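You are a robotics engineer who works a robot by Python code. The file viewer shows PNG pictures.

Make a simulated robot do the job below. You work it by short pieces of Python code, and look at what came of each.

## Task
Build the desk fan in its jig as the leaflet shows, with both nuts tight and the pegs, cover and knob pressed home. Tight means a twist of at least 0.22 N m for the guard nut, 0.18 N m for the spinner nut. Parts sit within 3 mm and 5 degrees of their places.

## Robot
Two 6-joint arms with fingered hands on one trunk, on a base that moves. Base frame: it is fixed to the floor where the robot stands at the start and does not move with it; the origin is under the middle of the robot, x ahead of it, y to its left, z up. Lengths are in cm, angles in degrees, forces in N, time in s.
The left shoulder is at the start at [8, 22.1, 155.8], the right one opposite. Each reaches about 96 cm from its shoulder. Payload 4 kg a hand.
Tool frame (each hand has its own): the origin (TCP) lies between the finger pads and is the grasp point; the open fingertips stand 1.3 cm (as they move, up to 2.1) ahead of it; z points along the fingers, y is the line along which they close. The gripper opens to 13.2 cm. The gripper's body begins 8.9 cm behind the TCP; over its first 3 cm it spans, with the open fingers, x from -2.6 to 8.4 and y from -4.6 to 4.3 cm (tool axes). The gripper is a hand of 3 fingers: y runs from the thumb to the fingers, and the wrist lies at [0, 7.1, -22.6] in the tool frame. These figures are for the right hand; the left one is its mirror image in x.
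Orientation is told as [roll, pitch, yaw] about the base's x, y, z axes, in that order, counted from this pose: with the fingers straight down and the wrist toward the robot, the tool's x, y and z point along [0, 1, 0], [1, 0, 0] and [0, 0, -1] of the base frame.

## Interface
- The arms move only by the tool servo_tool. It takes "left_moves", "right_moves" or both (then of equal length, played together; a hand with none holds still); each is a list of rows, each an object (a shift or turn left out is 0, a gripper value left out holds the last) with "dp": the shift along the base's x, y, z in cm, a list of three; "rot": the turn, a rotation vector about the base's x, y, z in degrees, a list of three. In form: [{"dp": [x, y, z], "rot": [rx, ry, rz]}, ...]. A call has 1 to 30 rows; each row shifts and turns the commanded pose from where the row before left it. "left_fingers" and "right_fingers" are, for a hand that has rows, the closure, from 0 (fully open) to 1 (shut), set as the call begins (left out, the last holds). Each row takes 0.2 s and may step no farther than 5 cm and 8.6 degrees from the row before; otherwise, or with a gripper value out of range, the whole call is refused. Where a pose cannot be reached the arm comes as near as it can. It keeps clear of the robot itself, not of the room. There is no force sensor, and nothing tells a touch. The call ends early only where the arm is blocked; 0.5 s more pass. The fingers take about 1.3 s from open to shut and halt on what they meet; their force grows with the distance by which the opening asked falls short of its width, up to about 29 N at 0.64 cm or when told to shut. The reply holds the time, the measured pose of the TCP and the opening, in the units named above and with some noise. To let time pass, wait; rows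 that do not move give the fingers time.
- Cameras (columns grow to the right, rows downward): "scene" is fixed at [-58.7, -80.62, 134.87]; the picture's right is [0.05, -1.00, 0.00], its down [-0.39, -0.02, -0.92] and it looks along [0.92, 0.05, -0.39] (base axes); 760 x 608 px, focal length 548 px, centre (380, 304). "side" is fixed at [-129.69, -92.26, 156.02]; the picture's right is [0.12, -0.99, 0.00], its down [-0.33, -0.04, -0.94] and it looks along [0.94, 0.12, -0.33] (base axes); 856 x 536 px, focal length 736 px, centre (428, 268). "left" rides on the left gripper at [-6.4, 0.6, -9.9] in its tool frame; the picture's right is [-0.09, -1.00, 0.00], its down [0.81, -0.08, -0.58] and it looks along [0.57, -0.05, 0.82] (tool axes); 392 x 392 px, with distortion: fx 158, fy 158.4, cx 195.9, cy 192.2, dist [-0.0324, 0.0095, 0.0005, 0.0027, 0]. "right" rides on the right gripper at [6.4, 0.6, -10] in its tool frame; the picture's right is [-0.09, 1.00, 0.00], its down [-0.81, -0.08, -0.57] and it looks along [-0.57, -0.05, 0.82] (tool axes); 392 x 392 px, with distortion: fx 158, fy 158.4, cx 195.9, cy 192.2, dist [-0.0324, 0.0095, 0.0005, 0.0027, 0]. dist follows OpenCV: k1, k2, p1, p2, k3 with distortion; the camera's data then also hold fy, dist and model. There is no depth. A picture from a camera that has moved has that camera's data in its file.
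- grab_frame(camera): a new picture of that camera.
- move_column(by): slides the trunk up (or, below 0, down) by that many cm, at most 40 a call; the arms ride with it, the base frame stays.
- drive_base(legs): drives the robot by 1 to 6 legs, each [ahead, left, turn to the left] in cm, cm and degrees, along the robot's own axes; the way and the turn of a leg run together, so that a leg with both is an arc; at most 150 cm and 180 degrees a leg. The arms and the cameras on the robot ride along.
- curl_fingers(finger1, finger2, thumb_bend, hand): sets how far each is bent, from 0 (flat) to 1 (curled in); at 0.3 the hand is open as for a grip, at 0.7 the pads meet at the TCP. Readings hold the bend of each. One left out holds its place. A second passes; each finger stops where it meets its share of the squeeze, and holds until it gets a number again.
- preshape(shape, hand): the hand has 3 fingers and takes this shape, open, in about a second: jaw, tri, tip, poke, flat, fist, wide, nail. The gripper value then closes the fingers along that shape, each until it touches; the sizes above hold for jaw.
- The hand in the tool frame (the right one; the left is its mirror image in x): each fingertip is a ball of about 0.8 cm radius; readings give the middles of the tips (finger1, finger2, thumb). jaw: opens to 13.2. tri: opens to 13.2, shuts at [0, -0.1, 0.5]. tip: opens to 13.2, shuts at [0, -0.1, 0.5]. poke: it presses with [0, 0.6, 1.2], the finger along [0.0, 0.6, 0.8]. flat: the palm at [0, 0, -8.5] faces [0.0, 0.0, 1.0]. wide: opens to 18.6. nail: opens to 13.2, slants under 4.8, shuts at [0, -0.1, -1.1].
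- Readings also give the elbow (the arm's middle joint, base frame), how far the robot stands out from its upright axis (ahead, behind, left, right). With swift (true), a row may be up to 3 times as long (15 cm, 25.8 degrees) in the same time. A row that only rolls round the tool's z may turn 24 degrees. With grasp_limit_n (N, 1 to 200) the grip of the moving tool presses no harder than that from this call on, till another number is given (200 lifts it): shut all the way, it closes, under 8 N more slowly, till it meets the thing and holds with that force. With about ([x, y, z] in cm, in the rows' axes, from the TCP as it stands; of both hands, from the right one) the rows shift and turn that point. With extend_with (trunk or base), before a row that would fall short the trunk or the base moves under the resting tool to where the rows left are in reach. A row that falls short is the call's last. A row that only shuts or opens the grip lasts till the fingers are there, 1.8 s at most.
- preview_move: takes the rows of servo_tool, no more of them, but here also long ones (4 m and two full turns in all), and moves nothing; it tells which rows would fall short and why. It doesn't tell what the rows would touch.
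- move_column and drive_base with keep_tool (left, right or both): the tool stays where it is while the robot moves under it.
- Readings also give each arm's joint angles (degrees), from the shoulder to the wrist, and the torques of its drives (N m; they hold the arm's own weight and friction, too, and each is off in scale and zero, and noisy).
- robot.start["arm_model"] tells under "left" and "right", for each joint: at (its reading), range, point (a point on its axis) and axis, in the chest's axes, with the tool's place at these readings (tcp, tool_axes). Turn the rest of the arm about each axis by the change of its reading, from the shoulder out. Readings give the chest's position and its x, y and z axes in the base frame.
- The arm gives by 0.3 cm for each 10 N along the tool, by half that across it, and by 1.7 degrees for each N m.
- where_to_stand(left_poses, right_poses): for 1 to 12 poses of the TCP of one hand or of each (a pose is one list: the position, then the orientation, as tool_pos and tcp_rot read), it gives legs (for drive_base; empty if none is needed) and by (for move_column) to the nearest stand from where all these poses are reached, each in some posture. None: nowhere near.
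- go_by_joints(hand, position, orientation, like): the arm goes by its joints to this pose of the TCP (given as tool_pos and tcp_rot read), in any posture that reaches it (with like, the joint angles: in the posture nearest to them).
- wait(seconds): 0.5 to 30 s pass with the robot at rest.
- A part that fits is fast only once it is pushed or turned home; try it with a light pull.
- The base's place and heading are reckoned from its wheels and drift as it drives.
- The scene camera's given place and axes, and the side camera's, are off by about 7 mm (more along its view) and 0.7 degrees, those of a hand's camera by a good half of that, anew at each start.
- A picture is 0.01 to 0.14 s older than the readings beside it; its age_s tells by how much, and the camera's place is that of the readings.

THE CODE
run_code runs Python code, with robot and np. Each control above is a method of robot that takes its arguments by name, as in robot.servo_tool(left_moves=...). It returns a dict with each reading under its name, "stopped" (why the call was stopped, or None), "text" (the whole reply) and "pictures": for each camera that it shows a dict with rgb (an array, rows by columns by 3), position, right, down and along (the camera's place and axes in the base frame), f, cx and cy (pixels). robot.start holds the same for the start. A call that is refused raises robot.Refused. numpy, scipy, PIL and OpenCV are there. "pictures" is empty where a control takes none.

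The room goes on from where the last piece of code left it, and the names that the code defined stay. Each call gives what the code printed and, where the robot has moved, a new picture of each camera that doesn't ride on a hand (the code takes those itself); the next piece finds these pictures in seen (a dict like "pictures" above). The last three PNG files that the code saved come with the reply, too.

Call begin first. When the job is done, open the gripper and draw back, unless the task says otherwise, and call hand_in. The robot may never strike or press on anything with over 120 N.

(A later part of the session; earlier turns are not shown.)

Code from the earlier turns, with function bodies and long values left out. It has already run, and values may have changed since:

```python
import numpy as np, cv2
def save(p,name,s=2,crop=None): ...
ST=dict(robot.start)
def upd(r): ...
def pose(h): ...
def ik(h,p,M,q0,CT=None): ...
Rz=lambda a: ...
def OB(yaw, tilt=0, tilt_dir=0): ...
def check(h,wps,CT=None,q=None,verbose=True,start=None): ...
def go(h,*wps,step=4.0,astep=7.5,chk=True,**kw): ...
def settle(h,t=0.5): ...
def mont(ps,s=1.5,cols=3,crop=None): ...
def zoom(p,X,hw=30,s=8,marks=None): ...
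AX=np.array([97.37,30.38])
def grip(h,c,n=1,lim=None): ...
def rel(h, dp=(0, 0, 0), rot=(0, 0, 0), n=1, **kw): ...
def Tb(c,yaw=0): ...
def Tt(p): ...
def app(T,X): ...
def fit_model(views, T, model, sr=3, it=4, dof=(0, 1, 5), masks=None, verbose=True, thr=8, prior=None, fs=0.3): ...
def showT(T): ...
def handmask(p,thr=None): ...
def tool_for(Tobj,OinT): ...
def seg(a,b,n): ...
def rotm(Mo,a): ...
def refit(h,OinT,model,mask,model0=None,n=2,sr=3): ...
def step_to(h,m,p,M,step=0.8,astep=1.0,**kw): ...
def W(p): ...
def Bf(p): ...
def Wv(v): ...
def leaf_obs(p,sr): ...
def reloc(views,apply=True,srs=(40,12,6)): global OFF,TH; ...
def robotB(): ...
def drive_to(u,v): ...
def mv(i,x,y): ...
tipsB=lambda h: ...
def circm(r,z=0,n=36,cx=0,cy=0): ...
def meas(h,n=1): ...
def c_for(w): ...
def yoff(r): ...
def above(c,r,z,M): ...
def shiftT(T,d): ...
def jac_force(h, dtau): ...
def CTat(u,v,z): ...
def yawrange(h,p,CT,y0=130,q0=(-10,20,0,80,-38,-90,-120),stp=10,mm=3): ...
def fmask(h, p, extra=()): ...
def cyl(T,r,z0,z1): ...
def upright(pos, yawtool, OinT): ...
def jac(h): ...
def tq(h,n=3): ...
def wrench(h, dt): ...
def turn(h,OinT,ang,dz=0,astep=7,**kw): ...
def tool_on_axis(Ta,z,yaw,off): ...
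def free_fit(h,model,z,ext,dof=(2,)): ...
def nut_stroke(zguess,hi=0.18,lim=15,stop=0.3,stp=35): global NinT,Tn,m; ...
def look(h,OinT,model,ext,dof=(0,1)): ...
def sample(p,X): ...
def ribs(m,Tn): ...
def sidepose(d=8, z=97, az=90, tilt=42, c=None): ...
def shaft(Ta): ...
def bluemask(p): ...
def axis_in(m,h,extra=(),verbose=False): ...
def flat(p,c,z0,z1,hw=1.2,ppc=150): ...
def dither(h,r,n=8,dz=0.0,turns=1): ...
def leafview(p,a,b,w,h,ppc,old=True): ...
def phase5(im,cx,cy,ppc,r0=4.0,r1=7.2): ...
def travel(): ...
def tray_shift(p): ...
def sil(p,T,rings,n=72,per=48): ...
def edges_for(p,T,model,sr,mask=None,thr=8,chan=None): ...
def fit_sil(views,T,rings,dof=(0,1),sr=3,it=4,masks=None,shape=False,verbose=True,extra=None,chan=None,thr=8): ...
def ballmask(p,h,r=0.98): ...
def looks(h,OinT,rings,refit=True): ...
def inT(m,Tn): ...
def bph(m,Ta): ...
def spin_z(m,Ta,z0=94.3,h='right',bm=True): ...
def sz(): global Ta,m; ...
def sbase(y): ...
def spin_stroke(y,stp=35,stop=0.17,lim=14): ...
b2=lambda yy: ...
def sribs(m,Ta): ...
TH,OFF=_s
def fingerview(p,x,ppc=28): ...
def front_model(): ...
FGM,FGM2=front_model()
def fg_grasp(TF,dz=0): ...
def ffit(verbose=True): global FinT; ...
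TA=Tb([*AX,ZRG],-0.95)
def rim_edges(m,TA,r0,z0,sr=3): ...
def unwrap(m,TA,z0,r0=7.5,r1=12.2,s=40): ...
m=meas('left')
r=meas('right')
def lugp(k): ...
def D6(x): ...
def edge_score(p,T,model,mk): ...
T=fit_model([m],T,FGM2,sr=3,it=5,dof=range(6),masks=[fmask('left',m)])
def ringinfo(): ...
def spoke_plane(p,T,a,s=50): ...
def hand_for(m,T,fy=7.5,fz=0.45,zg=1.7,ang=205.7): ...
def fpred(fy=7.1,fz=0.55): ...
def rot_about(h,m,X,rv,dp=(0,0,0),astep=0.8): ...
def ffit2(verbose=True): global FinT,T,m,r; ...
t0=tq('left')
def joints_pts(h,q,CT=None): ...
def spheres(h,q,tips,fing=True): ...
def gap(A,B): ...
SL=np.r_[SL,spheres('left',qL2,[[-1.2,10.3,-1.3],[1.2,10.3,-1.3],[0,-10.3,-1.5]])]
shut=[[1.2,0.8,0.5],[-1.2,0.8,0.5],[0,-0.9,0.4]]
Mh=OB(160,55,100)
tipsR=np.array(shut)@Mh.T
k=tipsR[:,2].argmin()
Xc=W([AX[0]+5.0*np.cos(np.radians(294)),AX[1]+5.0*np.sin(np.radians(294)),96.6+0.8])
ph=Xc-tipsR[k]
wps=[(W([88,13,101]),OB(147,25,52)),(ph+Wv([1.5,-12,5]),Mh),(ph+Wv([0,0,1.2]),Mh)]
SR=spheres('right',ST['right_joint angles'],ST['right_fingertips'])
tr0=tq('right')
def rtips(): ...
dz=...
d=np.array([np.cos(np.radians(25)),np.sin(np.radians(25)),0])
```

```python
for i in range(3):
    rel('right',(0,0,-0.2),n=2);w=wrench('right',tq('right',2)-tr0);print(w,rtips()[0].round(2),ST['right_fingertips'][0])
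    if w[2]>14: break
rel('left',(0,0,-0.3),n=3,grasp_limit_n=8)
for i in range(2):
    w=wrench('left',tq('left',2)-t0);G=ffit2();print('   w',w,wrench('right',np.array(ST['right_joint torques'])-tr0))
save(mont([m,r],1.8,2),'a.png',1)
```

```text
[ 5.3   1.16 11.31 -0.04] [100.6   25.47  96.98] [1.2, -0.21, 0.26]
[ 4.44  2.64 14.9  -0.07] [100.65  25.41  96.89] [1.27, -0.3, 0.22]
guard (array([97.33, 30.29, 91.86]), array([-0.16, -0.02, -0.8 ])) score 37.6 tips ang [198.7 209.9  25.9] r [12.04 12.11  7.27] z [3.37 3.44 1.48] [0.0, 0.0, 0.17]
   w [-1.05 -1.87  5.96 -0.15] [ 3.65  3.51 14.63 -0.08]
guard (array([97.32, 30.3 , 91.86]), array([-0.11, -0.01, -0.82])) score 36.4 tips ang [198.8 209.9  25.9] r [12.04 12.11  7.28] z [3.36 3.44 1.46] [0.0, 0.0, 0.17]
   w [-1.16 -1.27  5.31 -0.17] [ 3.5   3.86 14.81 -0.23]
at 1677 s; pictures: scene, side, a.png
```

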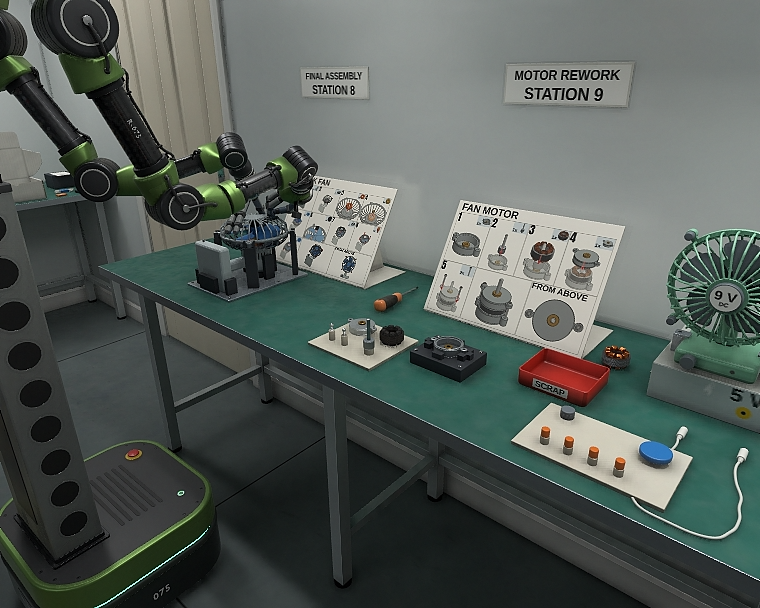

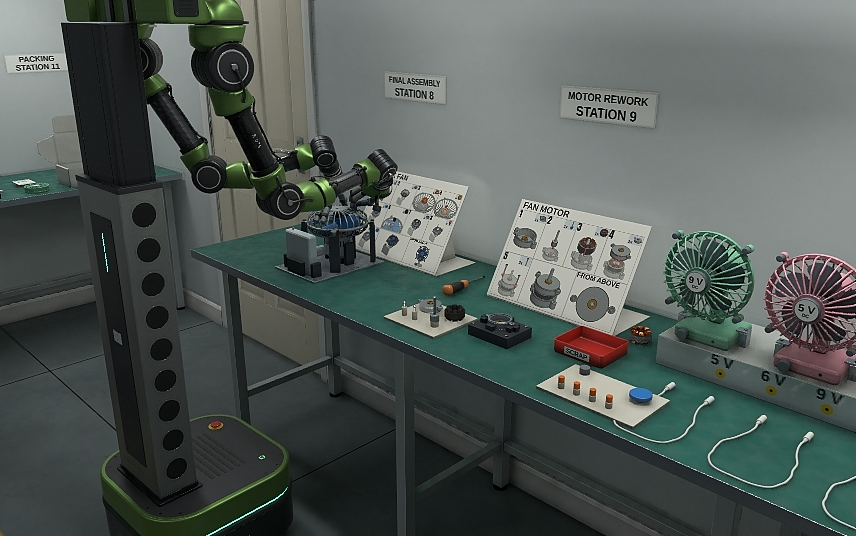

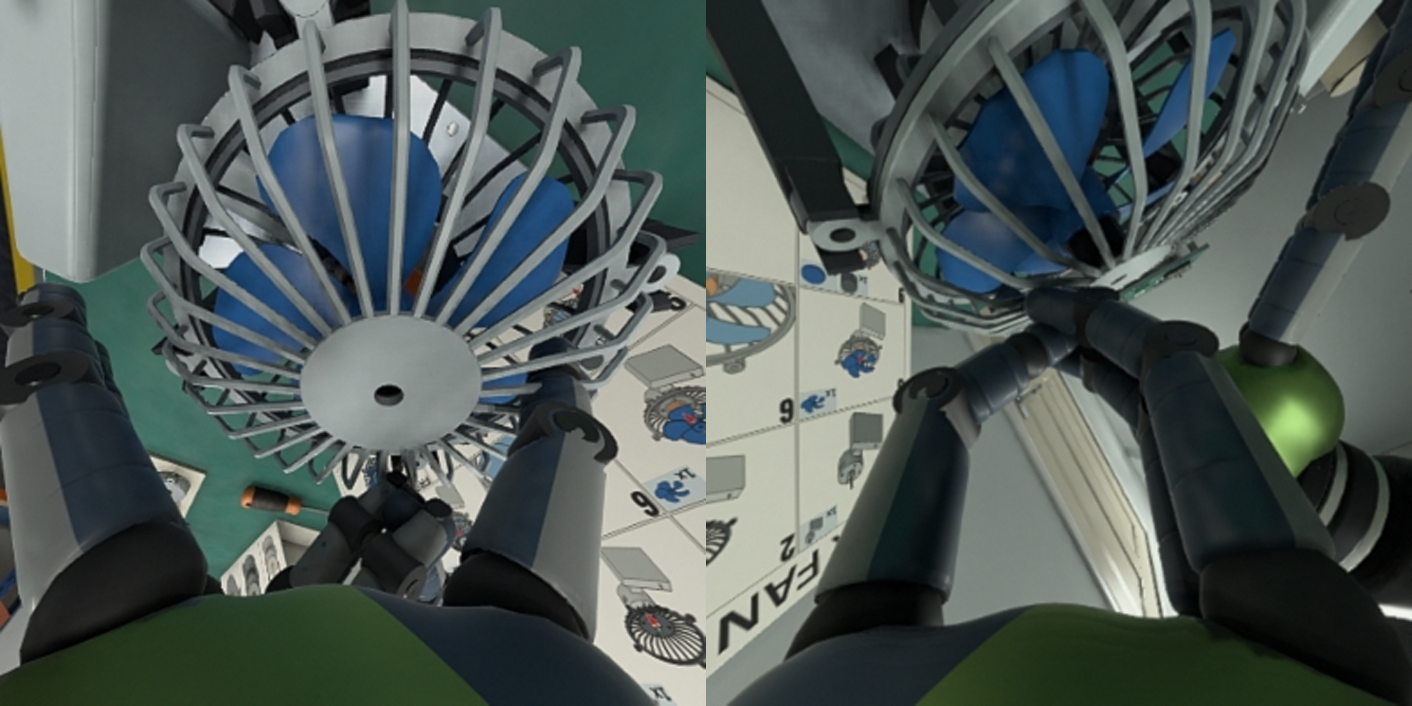

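```python
print(ST['left_fingertips'],ST['left_shape'])
for c in (0.09,0.04,0.0):
    grip('left',c,n=3,lim=15)
    w=wrench('left',tq('left',2)-t0);G=ffit2();print('   w',w,wrench('right',np.array(ST['right_joint torques'])-tr0),ST['left_fingertips'],ST['left_shape'])
    if abs(showT(T)[0][2]-91.95)>0.3: break
save(mont([m,r],1.8,2),'a.png',1)
```

```text
[[-1.2, 10.3, -1.28], [1.15, 10.4, -1.37], [0.0, -9.01, -0.34]] fingers
guard (array([97.24, 30.3 , 91.9 ]), array([-0.17, -0.03, -0.75])) score 37.1 tips ang [198.5 210.5  26. ] r [11.11 11.    7.46] z [2.58 2.51 1.39] [0.12, 0.13, 0.32]
   w [-2.24 -2.34 -1.17 -0.19] [ 3.89 -0.46 11.81  0.15] [[-1.13, 9.27, -0.72], [1.18, 9.18, -0.68], [-0.03, -9.26, -0.77]] wide
guard (array([97.24, 30.3 , 92.  ]), array([-0.14, -0.08, -0.85])) score 38.6 tips ang [198.1 210.6  25.7] r [11.32 11.55  8.18] z [2.87 2.92 1.78] [0.08, 0.06, 0.29]
   w [1.35 0.78 0.55 0.01] [ 2.92 -0.66  6.41  0.07] [[-1.26, 9.59, -0.92], [1.21, 9.85, -0.98], [0.03, -9.86, -1.18]] wide
guard (array([97.32, 30.25, 91.92]), array([-0.19, -0.16, -0.88])) score 37.8 tips ang [198.7 210.3  25.7] r [11.84 11.69  8.69] z [3.22 3.13 2.05] [0.03, 0.03, 0.19]
   w [ 0.37  0.44  0.49 -0.02] [ 3.8  -1.93  6.14  0.02] [[-1.22, 10.19, -1.23], [1.16, 10.06, -1.18], [0.02, -10.29, -1.46]] wide
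at 1693 s; pictures: scene, side, a.png
```

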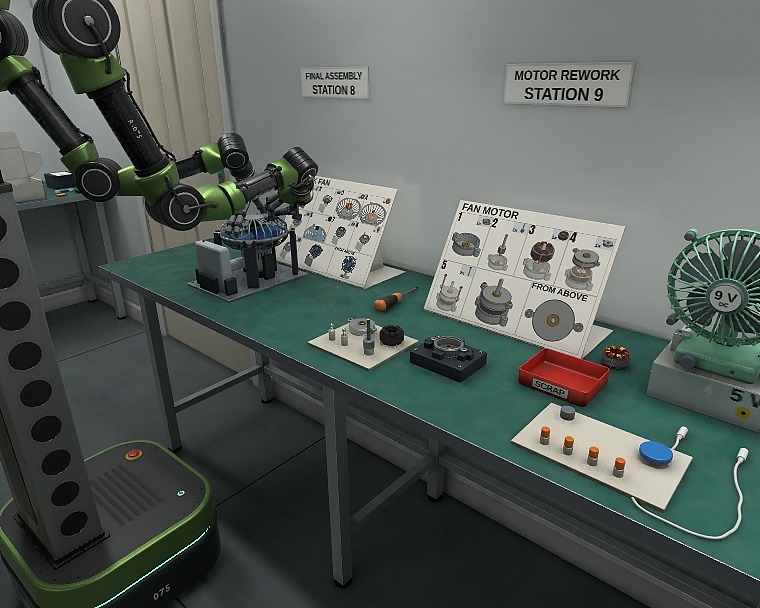

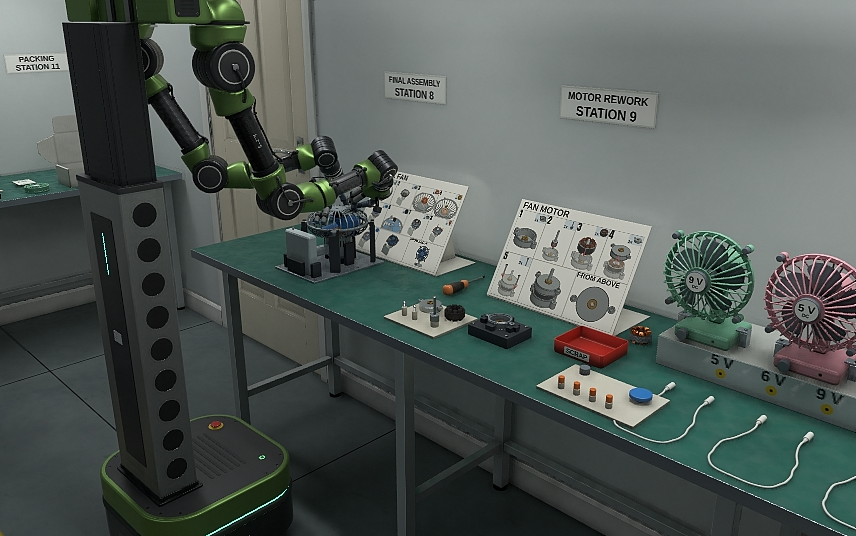

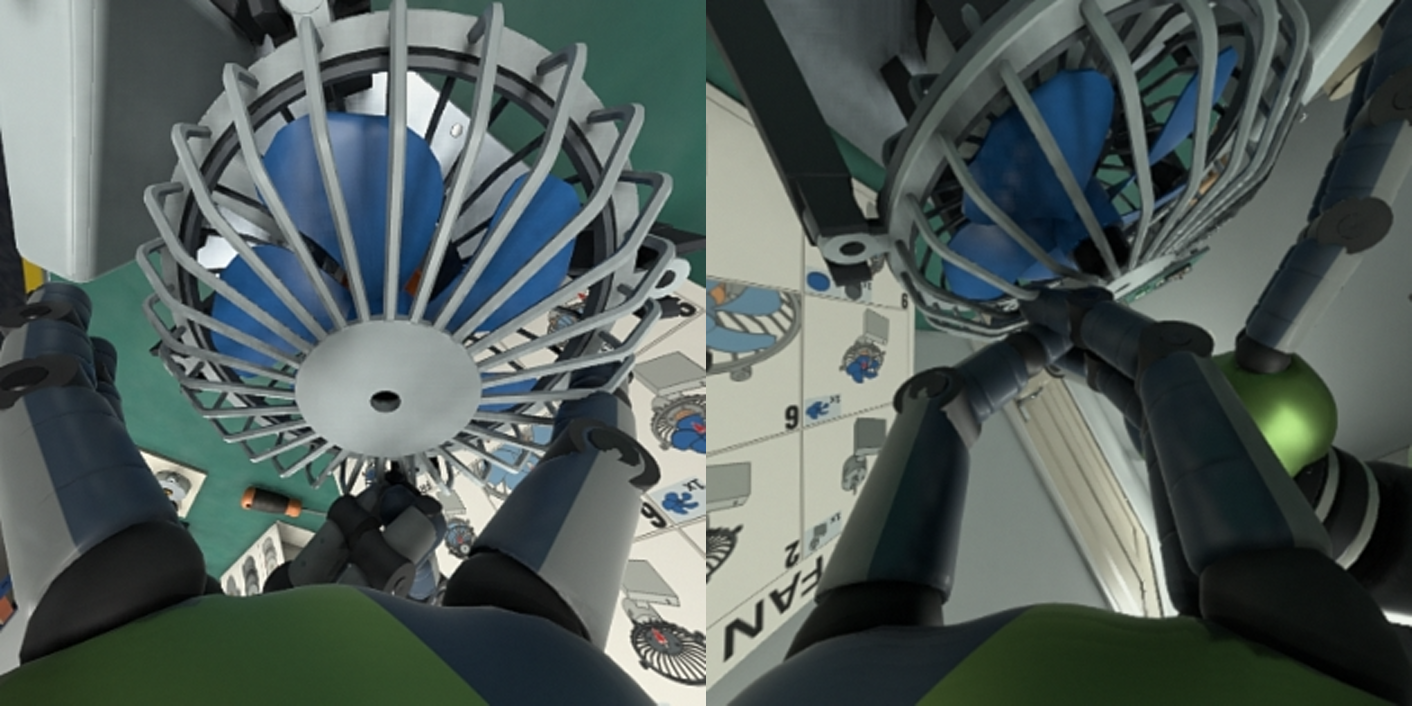

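```python
print(rtips().round(2),ST['right_fingertips'])
rel('left',d*1.2+[0,0,0.15],n=4);w=wrench('left',tq('left',2)-t0);G=ffit2();print('   w',w)
for dz in (0.8,1.2):
    rel('left',(0,0,dz),n=3);w=wrench('left',tq('left',2)-t0);T=TA.copy();G=ffit2();print('   w',w)
    if abs(showT(T)[0][2]-91.95)>0.3: break
save(mont([m,r],1.8,2),'a.png',1)
```

```text
[[100.83  25.26  96.41]
 [101.18  27.    98.22]
 [100.76  26.13  97.6 ]] [[1.25, -0.52, 0.08], [-1.17, 0.13, 0.4], [-0.07, 0.14, 0.11]]
guard (array([97.31, 30.31, 91.93]), array([-0.1 , -0.17, -0.83])) score 38.9 tips ang [198.1 211.   25.5] r [10.67 10.52  9.88] z [3.41 3.32 2.3 ] [0.03, 0.03, 0.12]
   w [0.31 0.26 0.18 0.01]
guard (array([97.25, 30.37, 91.99]), array([-0.3 , -0.16, -0.82])) score 39.6 tips ang [198.1 210.9  25.7] r [10.72 10.57  9.83] z [4.13 4.04 3.04] [0.03, 0.03, 0.12]
   w [ 0.21  0.27 -0.34 -0.07]
guard (array([97.28, 30.33, 91.96]), array([-0.16, -0.15, -0.9 ])) score 40.6 tips ang [198.2 211.1  25.5] r [10.64 10.5   9.91] z [5.36 5.27 4.25] [0.03, 0.03, 0.12]
   w [-0.    0.4   0.35 -0.04]
at 1709 s; pictures: scene, side, a.png
```

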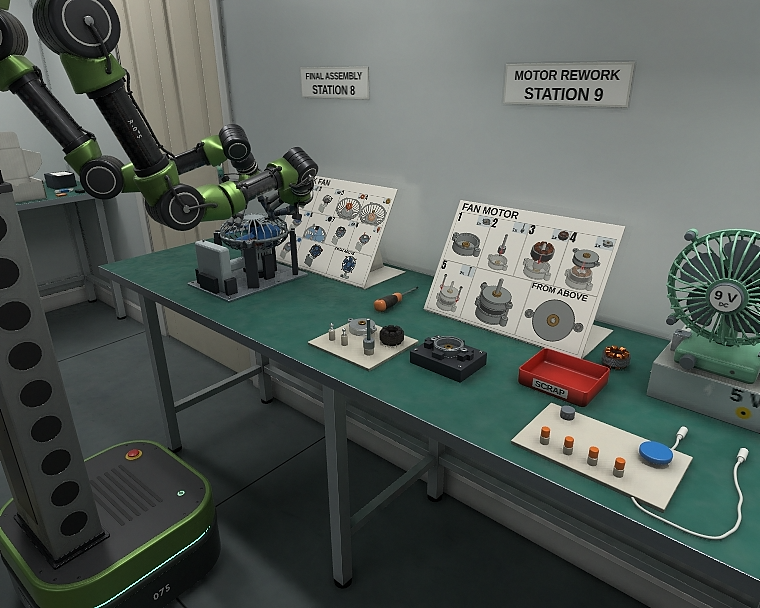

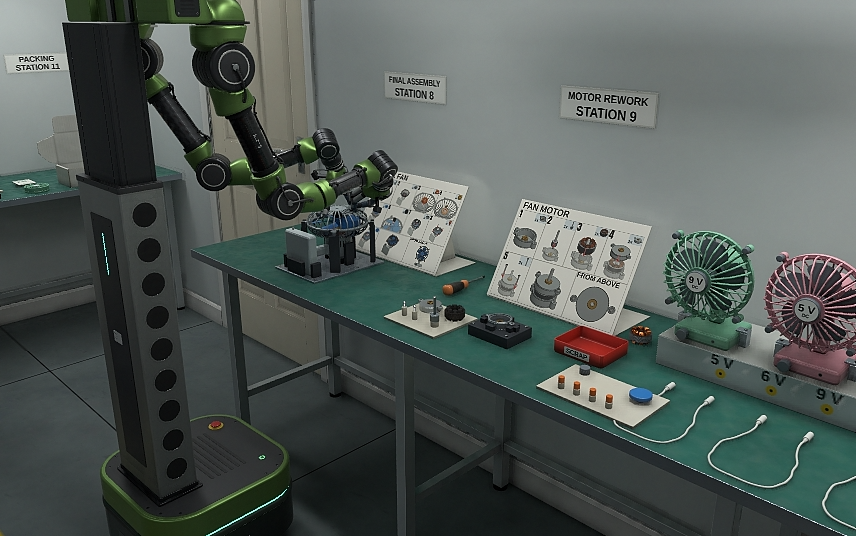

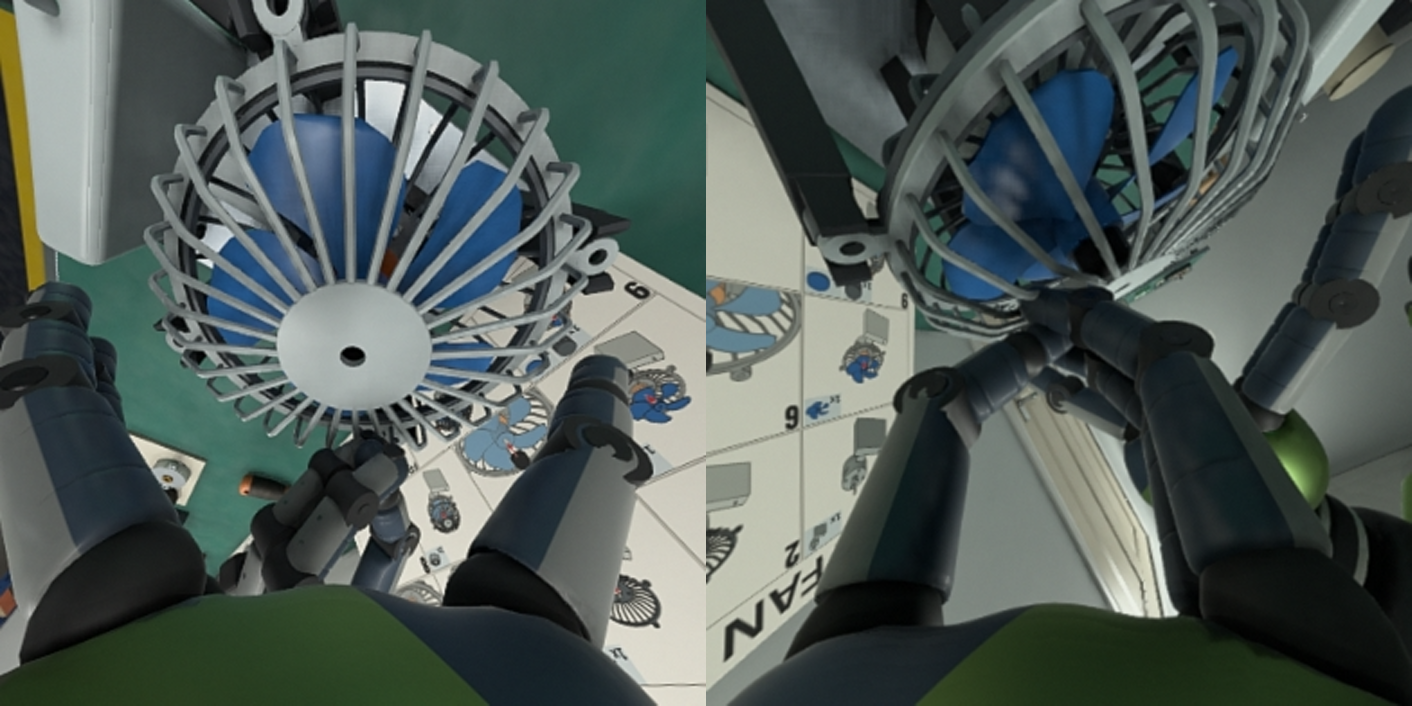

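```python
rel('left',(-1,5,6),n=5)
SR=spheres('right',ST['right_joint angles'],ST['right_fingertips'])
res=[]
for yaw in (-130,-150,-170):
  for tilt in (0,15,30):
    for td in (-30,-60,-90):
        p=W([AX[0]-0.6,AX[1]+1.0,98.2]);M=OB(yaw,tilt,td)
        q,e,mg=ik('left',p,M,ST['left_joint angles'])
        if e<0.1 and mg>5: res.append((round(float(gap(SR,spheres('left',q,shut))),1),yaw,tilt,td,round(mg)))
print(sorted(res)[::-1][:12])
```

```text
[(3.5, -170, 30, -60, 38), (3.5, -170, 30, -90, 35), (3.5, -170, 15, -30, 39), (3.5, -170, 15, -60, 37), (3.4, -170, 30, -30, 39), (3.4, -170, 15, -90, 34), (3.2, -150, 0, -30, 22), (3.2, -150, 0, -60, 22), (3.2, -150, 0, -90, 22), (3.2, -170, 0, -30, 31), (3.2, -170, 0, -60, 31), (3.2, -170, 0, -90, 31)]
at 1713 s; pictures: scene, side
```

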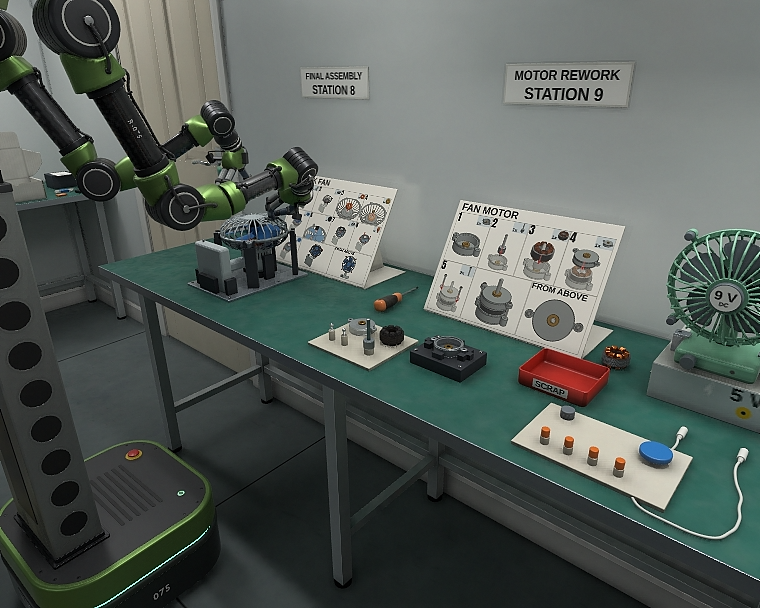

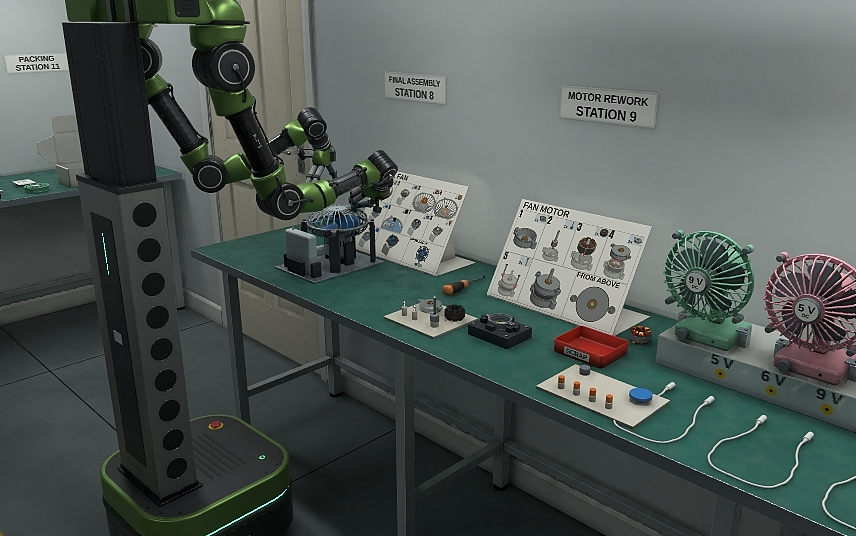

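```python
upd(robot.preshape(shape='jaw',hand='left'));grip('left',1.0,lim=200);print(ST['left_fingertips'])
Ml=OB(-160)
go('left',(W([AX[0]-0.2,AX[1]+0.5,101]),Ml),(W([AX[0]-0.2,AX[1]+0.5,98.5]),Ml),step=1.5)
t0=tq('left')
for i in range(8):
    rel('left',(0,0,-0.2),n=2);w=wrench('left',tq('left',2)-t0);print(w,Bf(pose('left')[0]).round(2))
    if w[2]>8: break
for dz in (0.3,0.3,0.3,0.3,0.4):
    rel('right',(0.08,-0.12,dz),n=2);w=wrench('right',tq('right',2)-tr0);print('R',w,rtips()[0].round(2),'L',wrench('left',np.array(ST['left_joint torques'])-t0))
m=meas('left');r=meas('right');save(mont([m,r],1.8,2),'a.png',1)
```

```text
[[-1.16, 0.02, 0.4], [1.3, 0.03, 0.44], [0.0, -0.21, 0.1]]
[-0.57  0.36  0.61 -0.03] [97.06 30.76 98.35]
[-0.42  0.24  0.6  -0.02] [97.04 30.82 98.12]
[-0.53  0.38  2.05 -0.07] [96.97 30.59 97.97]
[-1.48 -0.7   6.85 -0.07] [96.95 30.59 97.94]
[-4.03 -0.07 11.   -0.03] [97.1 30.6 97.8]
R [ 3.48  1.51 -3.28  0.08] [100.83  25.44  96.33] L [-2.53 -0.73  9.93  0.  ]
R [ 4.04  2.99 -7.29  0.07] [100.67  25.46  96.45] L [-3.69 -1.12 12.84 -0.06]
R [ 3.83  3.03 -9.39 -0.06] [100.78  25.17  96.63] L [-3.55 -1.54 13.61  0.01]
R [  3.59   5.25 -12.04  -0.02] [100.75  25.16  96.65] L [-4.89 -0.51 15.49 -0.02]
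R [  4.47   8.09 -16.6    0.07] [100.59  25.34  97.07] L [-5.65  0.84 17.97  0.04]
at 1748 s; pictures: scene, side, a.png
```

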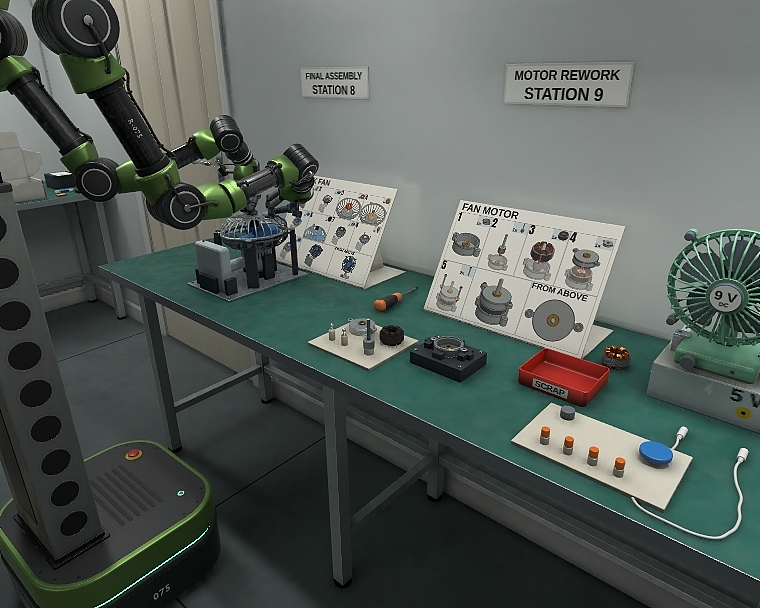

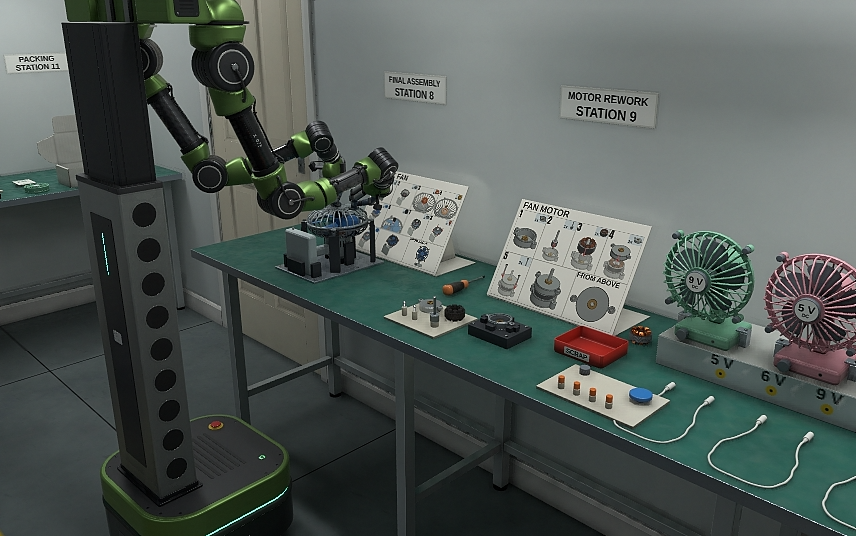

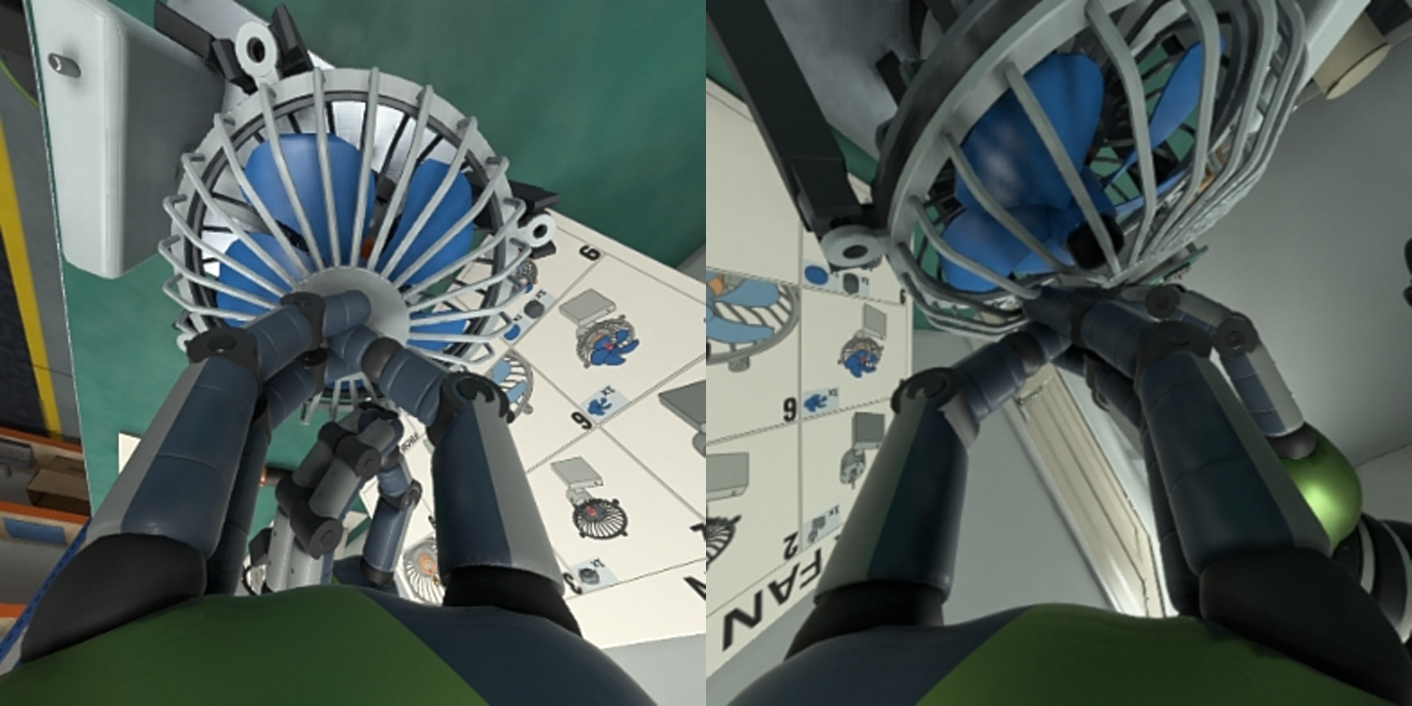

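```python
def both(n=2):
    a=[];b=[]
    for i in range(n): settle('right');a.append(ST['right_joint torques']);b.append(ST['left_joint torques'])
    wr=wrench('right',np.mean(a,0)-tr0);wl=wrench('left',np.mean(b,0)-t0);x=rtips()[0];print('R',wr,x.round(2),'r %.2f'%np.hypot(*(x[:2]-AX)),'L',wl,Bf(pose('left')[0]).round(2));return wr,wl
rel('right',(0,0,-1.25),n=4);both()
rel('left',(0,0,-0.3),n=2);both()
dr=np.array([0.61,-0.79,0])
for i in range(5):
    rel('right',dr*0.35,n=2);wr,wl=both()
    if np.hypot(*wr[:2])>22: break
m=meas('left');r=meas('right');save(mont([m,r],1.8,2),'a.png',1)
```

```text
R [ 4.68  5.3  -2.06  0.03] [100.82  25.22  96.5 ] r 6.21 L [ 0.75  0.58  4.21 -0.11] [97.08 30.87 97.49]
R [ 3.2   3.14 -0.83  0.06] [100.94  24.98  96.61] r 6.48 L [-2.08  0.01  9.49 -0.05] [97.15 30.82 97.47]
R [ 3.57  2.87 -1.62 -0.04] [101.11  24.88  96.7 ] r 6.65 L [-1.26  0.01 10.61  0.01] [97.16 30.82 97.42]
R [ 3.59  3.1  -1.86  0.03] [101.36  24.44  96.45] r 7.16 L [ 0.16  0.21 10.99  0.05] [97.17 30.74 97.72]
R [ 1.48  4.79 -1.45 -0.1 ] [101.26  24.25  96.63] r 7.26 L [-0.31 -0.11 11.25 -0.03] [97.15 30.73 97.74]
R [-0.21  3.33  0.67 -0.04] [101.2   24.29  96.68] r 7.20 L [-0.21 -0.18  9.36  0.03] [96.98 30.75 97.61]
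R [-1.17  6.02  1.08 -0.12] [101.09  24.2   96.65] r 7.21 L [-0.93 -0.33  9.97 -0.01] [97.13 30.79 97.51]
at 1767 s; pictures: scene, side, a.png
```

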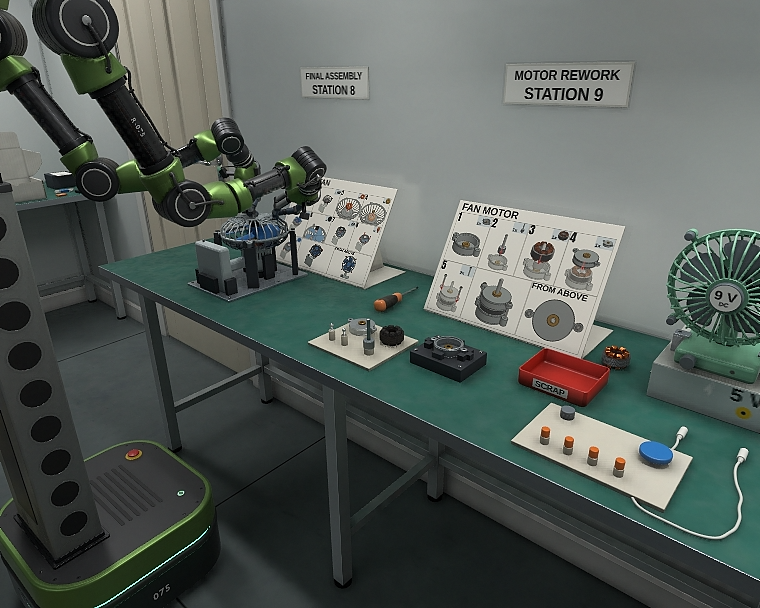

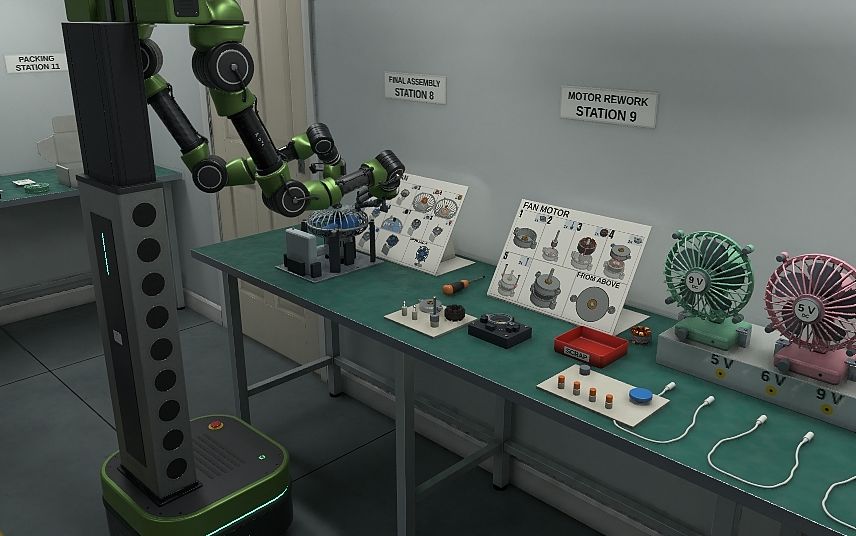

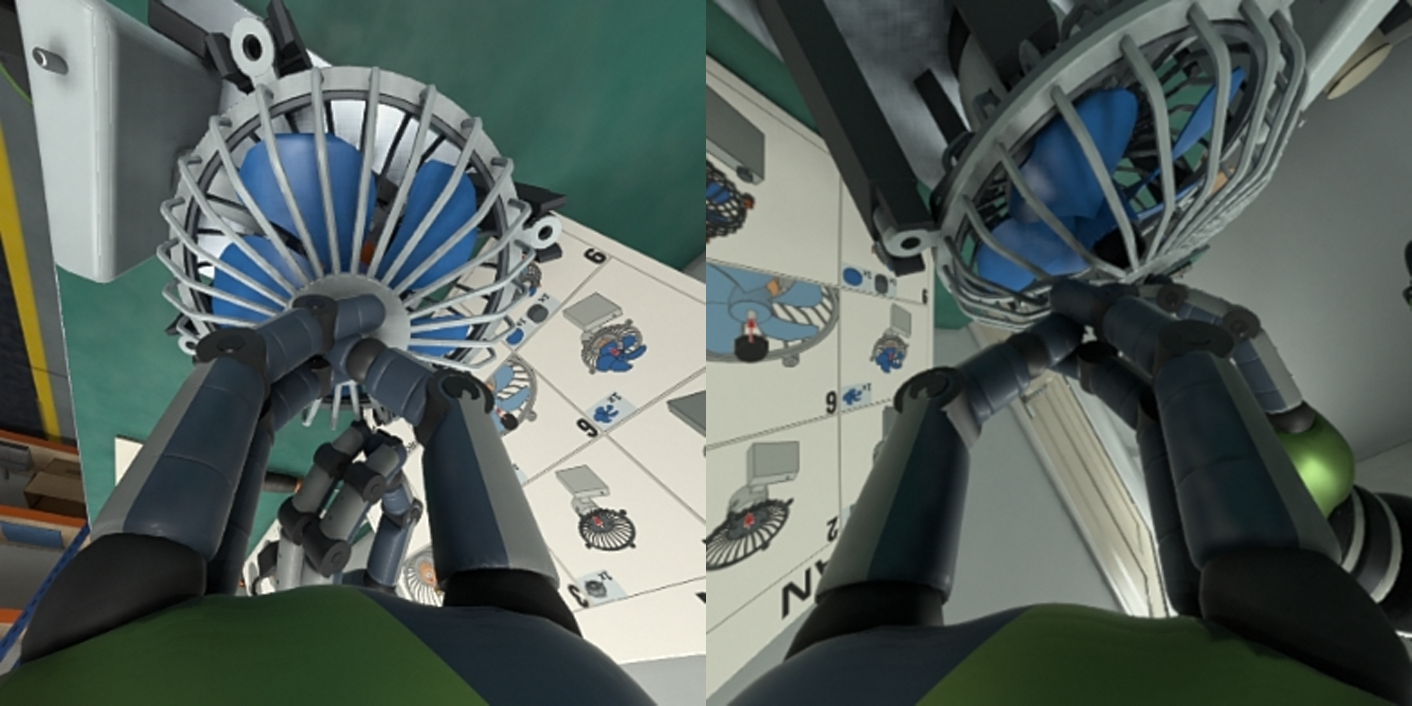

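```python
for i in range(5):
    rel('right',dr*0.4+[0,0,0.12],n=2);wr,wl=both();print(ST['right_fingertips'][0])
    if np.hypot(*wr[:2])>20 or wr[2]<-9: break
m=meas('left');r=meas('right');save(mont([m,r],1.8,2),'a.png',1)
```

```text
R [-6.48  8.25 -1.2  -0.29] [100.96  24.2   96.68] r 7.15 L [-0.06 -0.74  8.81 -0.04] [97.14 30.79 97.52]
[1.17, 0.56, 0.77]
R [-7.83 14.48 -3.44 -0.26] [101.12  24.24  96.78] r 7.19 L [ 0.1  -2.22  8.9  -0.05] [97.13 30.82 97.52]
[1.17, 0.56, 0.77]
R [-10.77  16.51  -4.49  -0.28] [100.96  24.23  96.72] r 7.13 L [-0.27 -2.22  9.17 -0.05] [97.06 30.8  97.57]
[1.16, 0.82, 0.8]
R [-11.78  21.26  -8.82  -0.35] [101.12  24.19  96.59] r 7.24 L [-1.68 -0.92 10.02 -0.07] [97.07 30.94 97.6 ]
[1.26, 0.82, 0.95]
at 1779 s; pictures: scene, side, a.png
```

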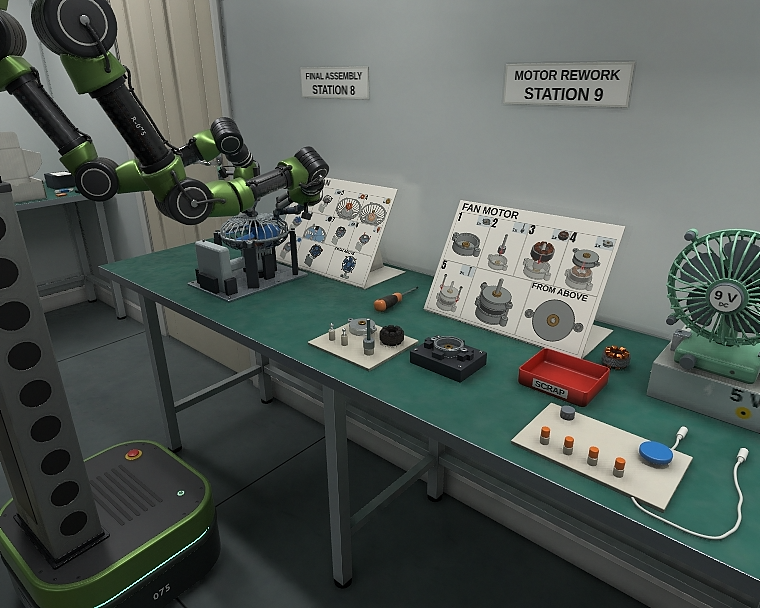

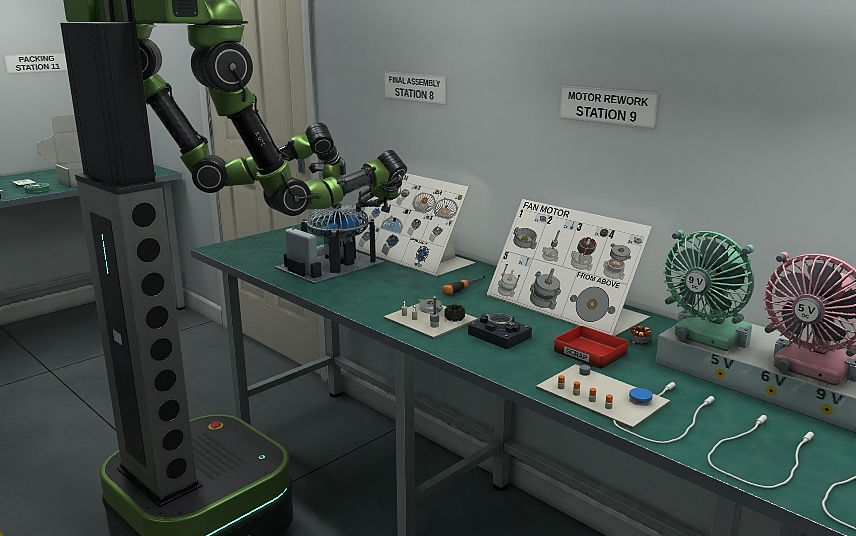

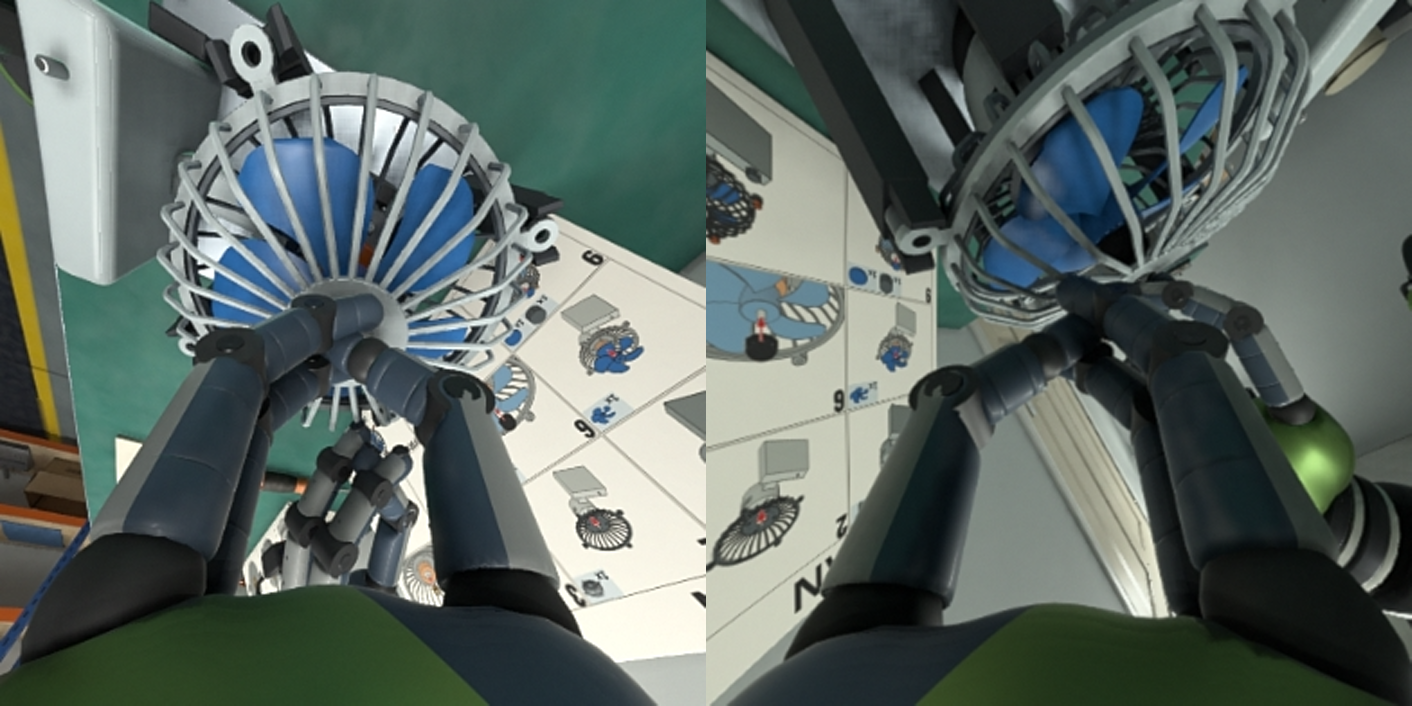

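```python
rel('right',-dr*1.9+[0,0,-0.45],n=5);both();print(ST['right_fingertips'],ST['right_bend'])
m=meas('left');r=meas('right')
x=W(rtips()[0])
T=fit_model([m,r],TA,FGM2,sr=2.5,dof=range(6),masks=[fmask('left',m),fmask('right',r)])
G=app(np.linalg.inv(T),x[None])[0];print(G,np.hypot(*G[:2]),np.degrees(np.arctan2(G[1],G[0]))%360)
def spoke(k):
    a=np.radians(45+k*360/28);rz=np.r_[np.linspace([3,4.72],[7.1,4.35],16),np.linspace([7.1,4.35],[9.45,2.2],10),np.linspace([9.5,2.0],[9.5,0.4],5)];return np.c_[rz[:,0]*np.cos(a),rz[:,0]*np.sin(a),rz[:,1]]
mk=np.r_[app(T,spoke(20)),app(T,spoke(21))]
save(np.vstack([np.hstack([zoom(m,x,35,9),zoom(r,x,35,9)]),np.hstack([zoom(m,x,35,9,mk),zoom(r,x,35,9,mk)])]),'a.png',1)
print(np.array([Rz(-TH)@pose('right')[1][:,i] for i in range(3)]).round(2))
```

```text
R [-0.54  1.39  1.41 -0.01] [100.9   24.27  96.61] r 7.06 L [-1.42  1.53 11.04 -0.03] [97.12 30.9  97.47]
[[1.27, 0.41, 0.69], [-1.19, -0.43, 0.16], [-0.06, 0.45, -0.13]] [0.71, 0.75, 0.73]
fit (array([97.34, 30.28, 91.95]), array([-0.09,  0.15, -0.82])) n 373 med 0.46
[ 3.578 -5.961  4.733] 6.952021483783116 300.9750850688715
[[-0.41 -0.57 -0.71]
 [-0.9   0.14  0.41]
 [-0.14  0.81 -0.57]]
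at 1785 s; pictures: scene, side, a.png
```

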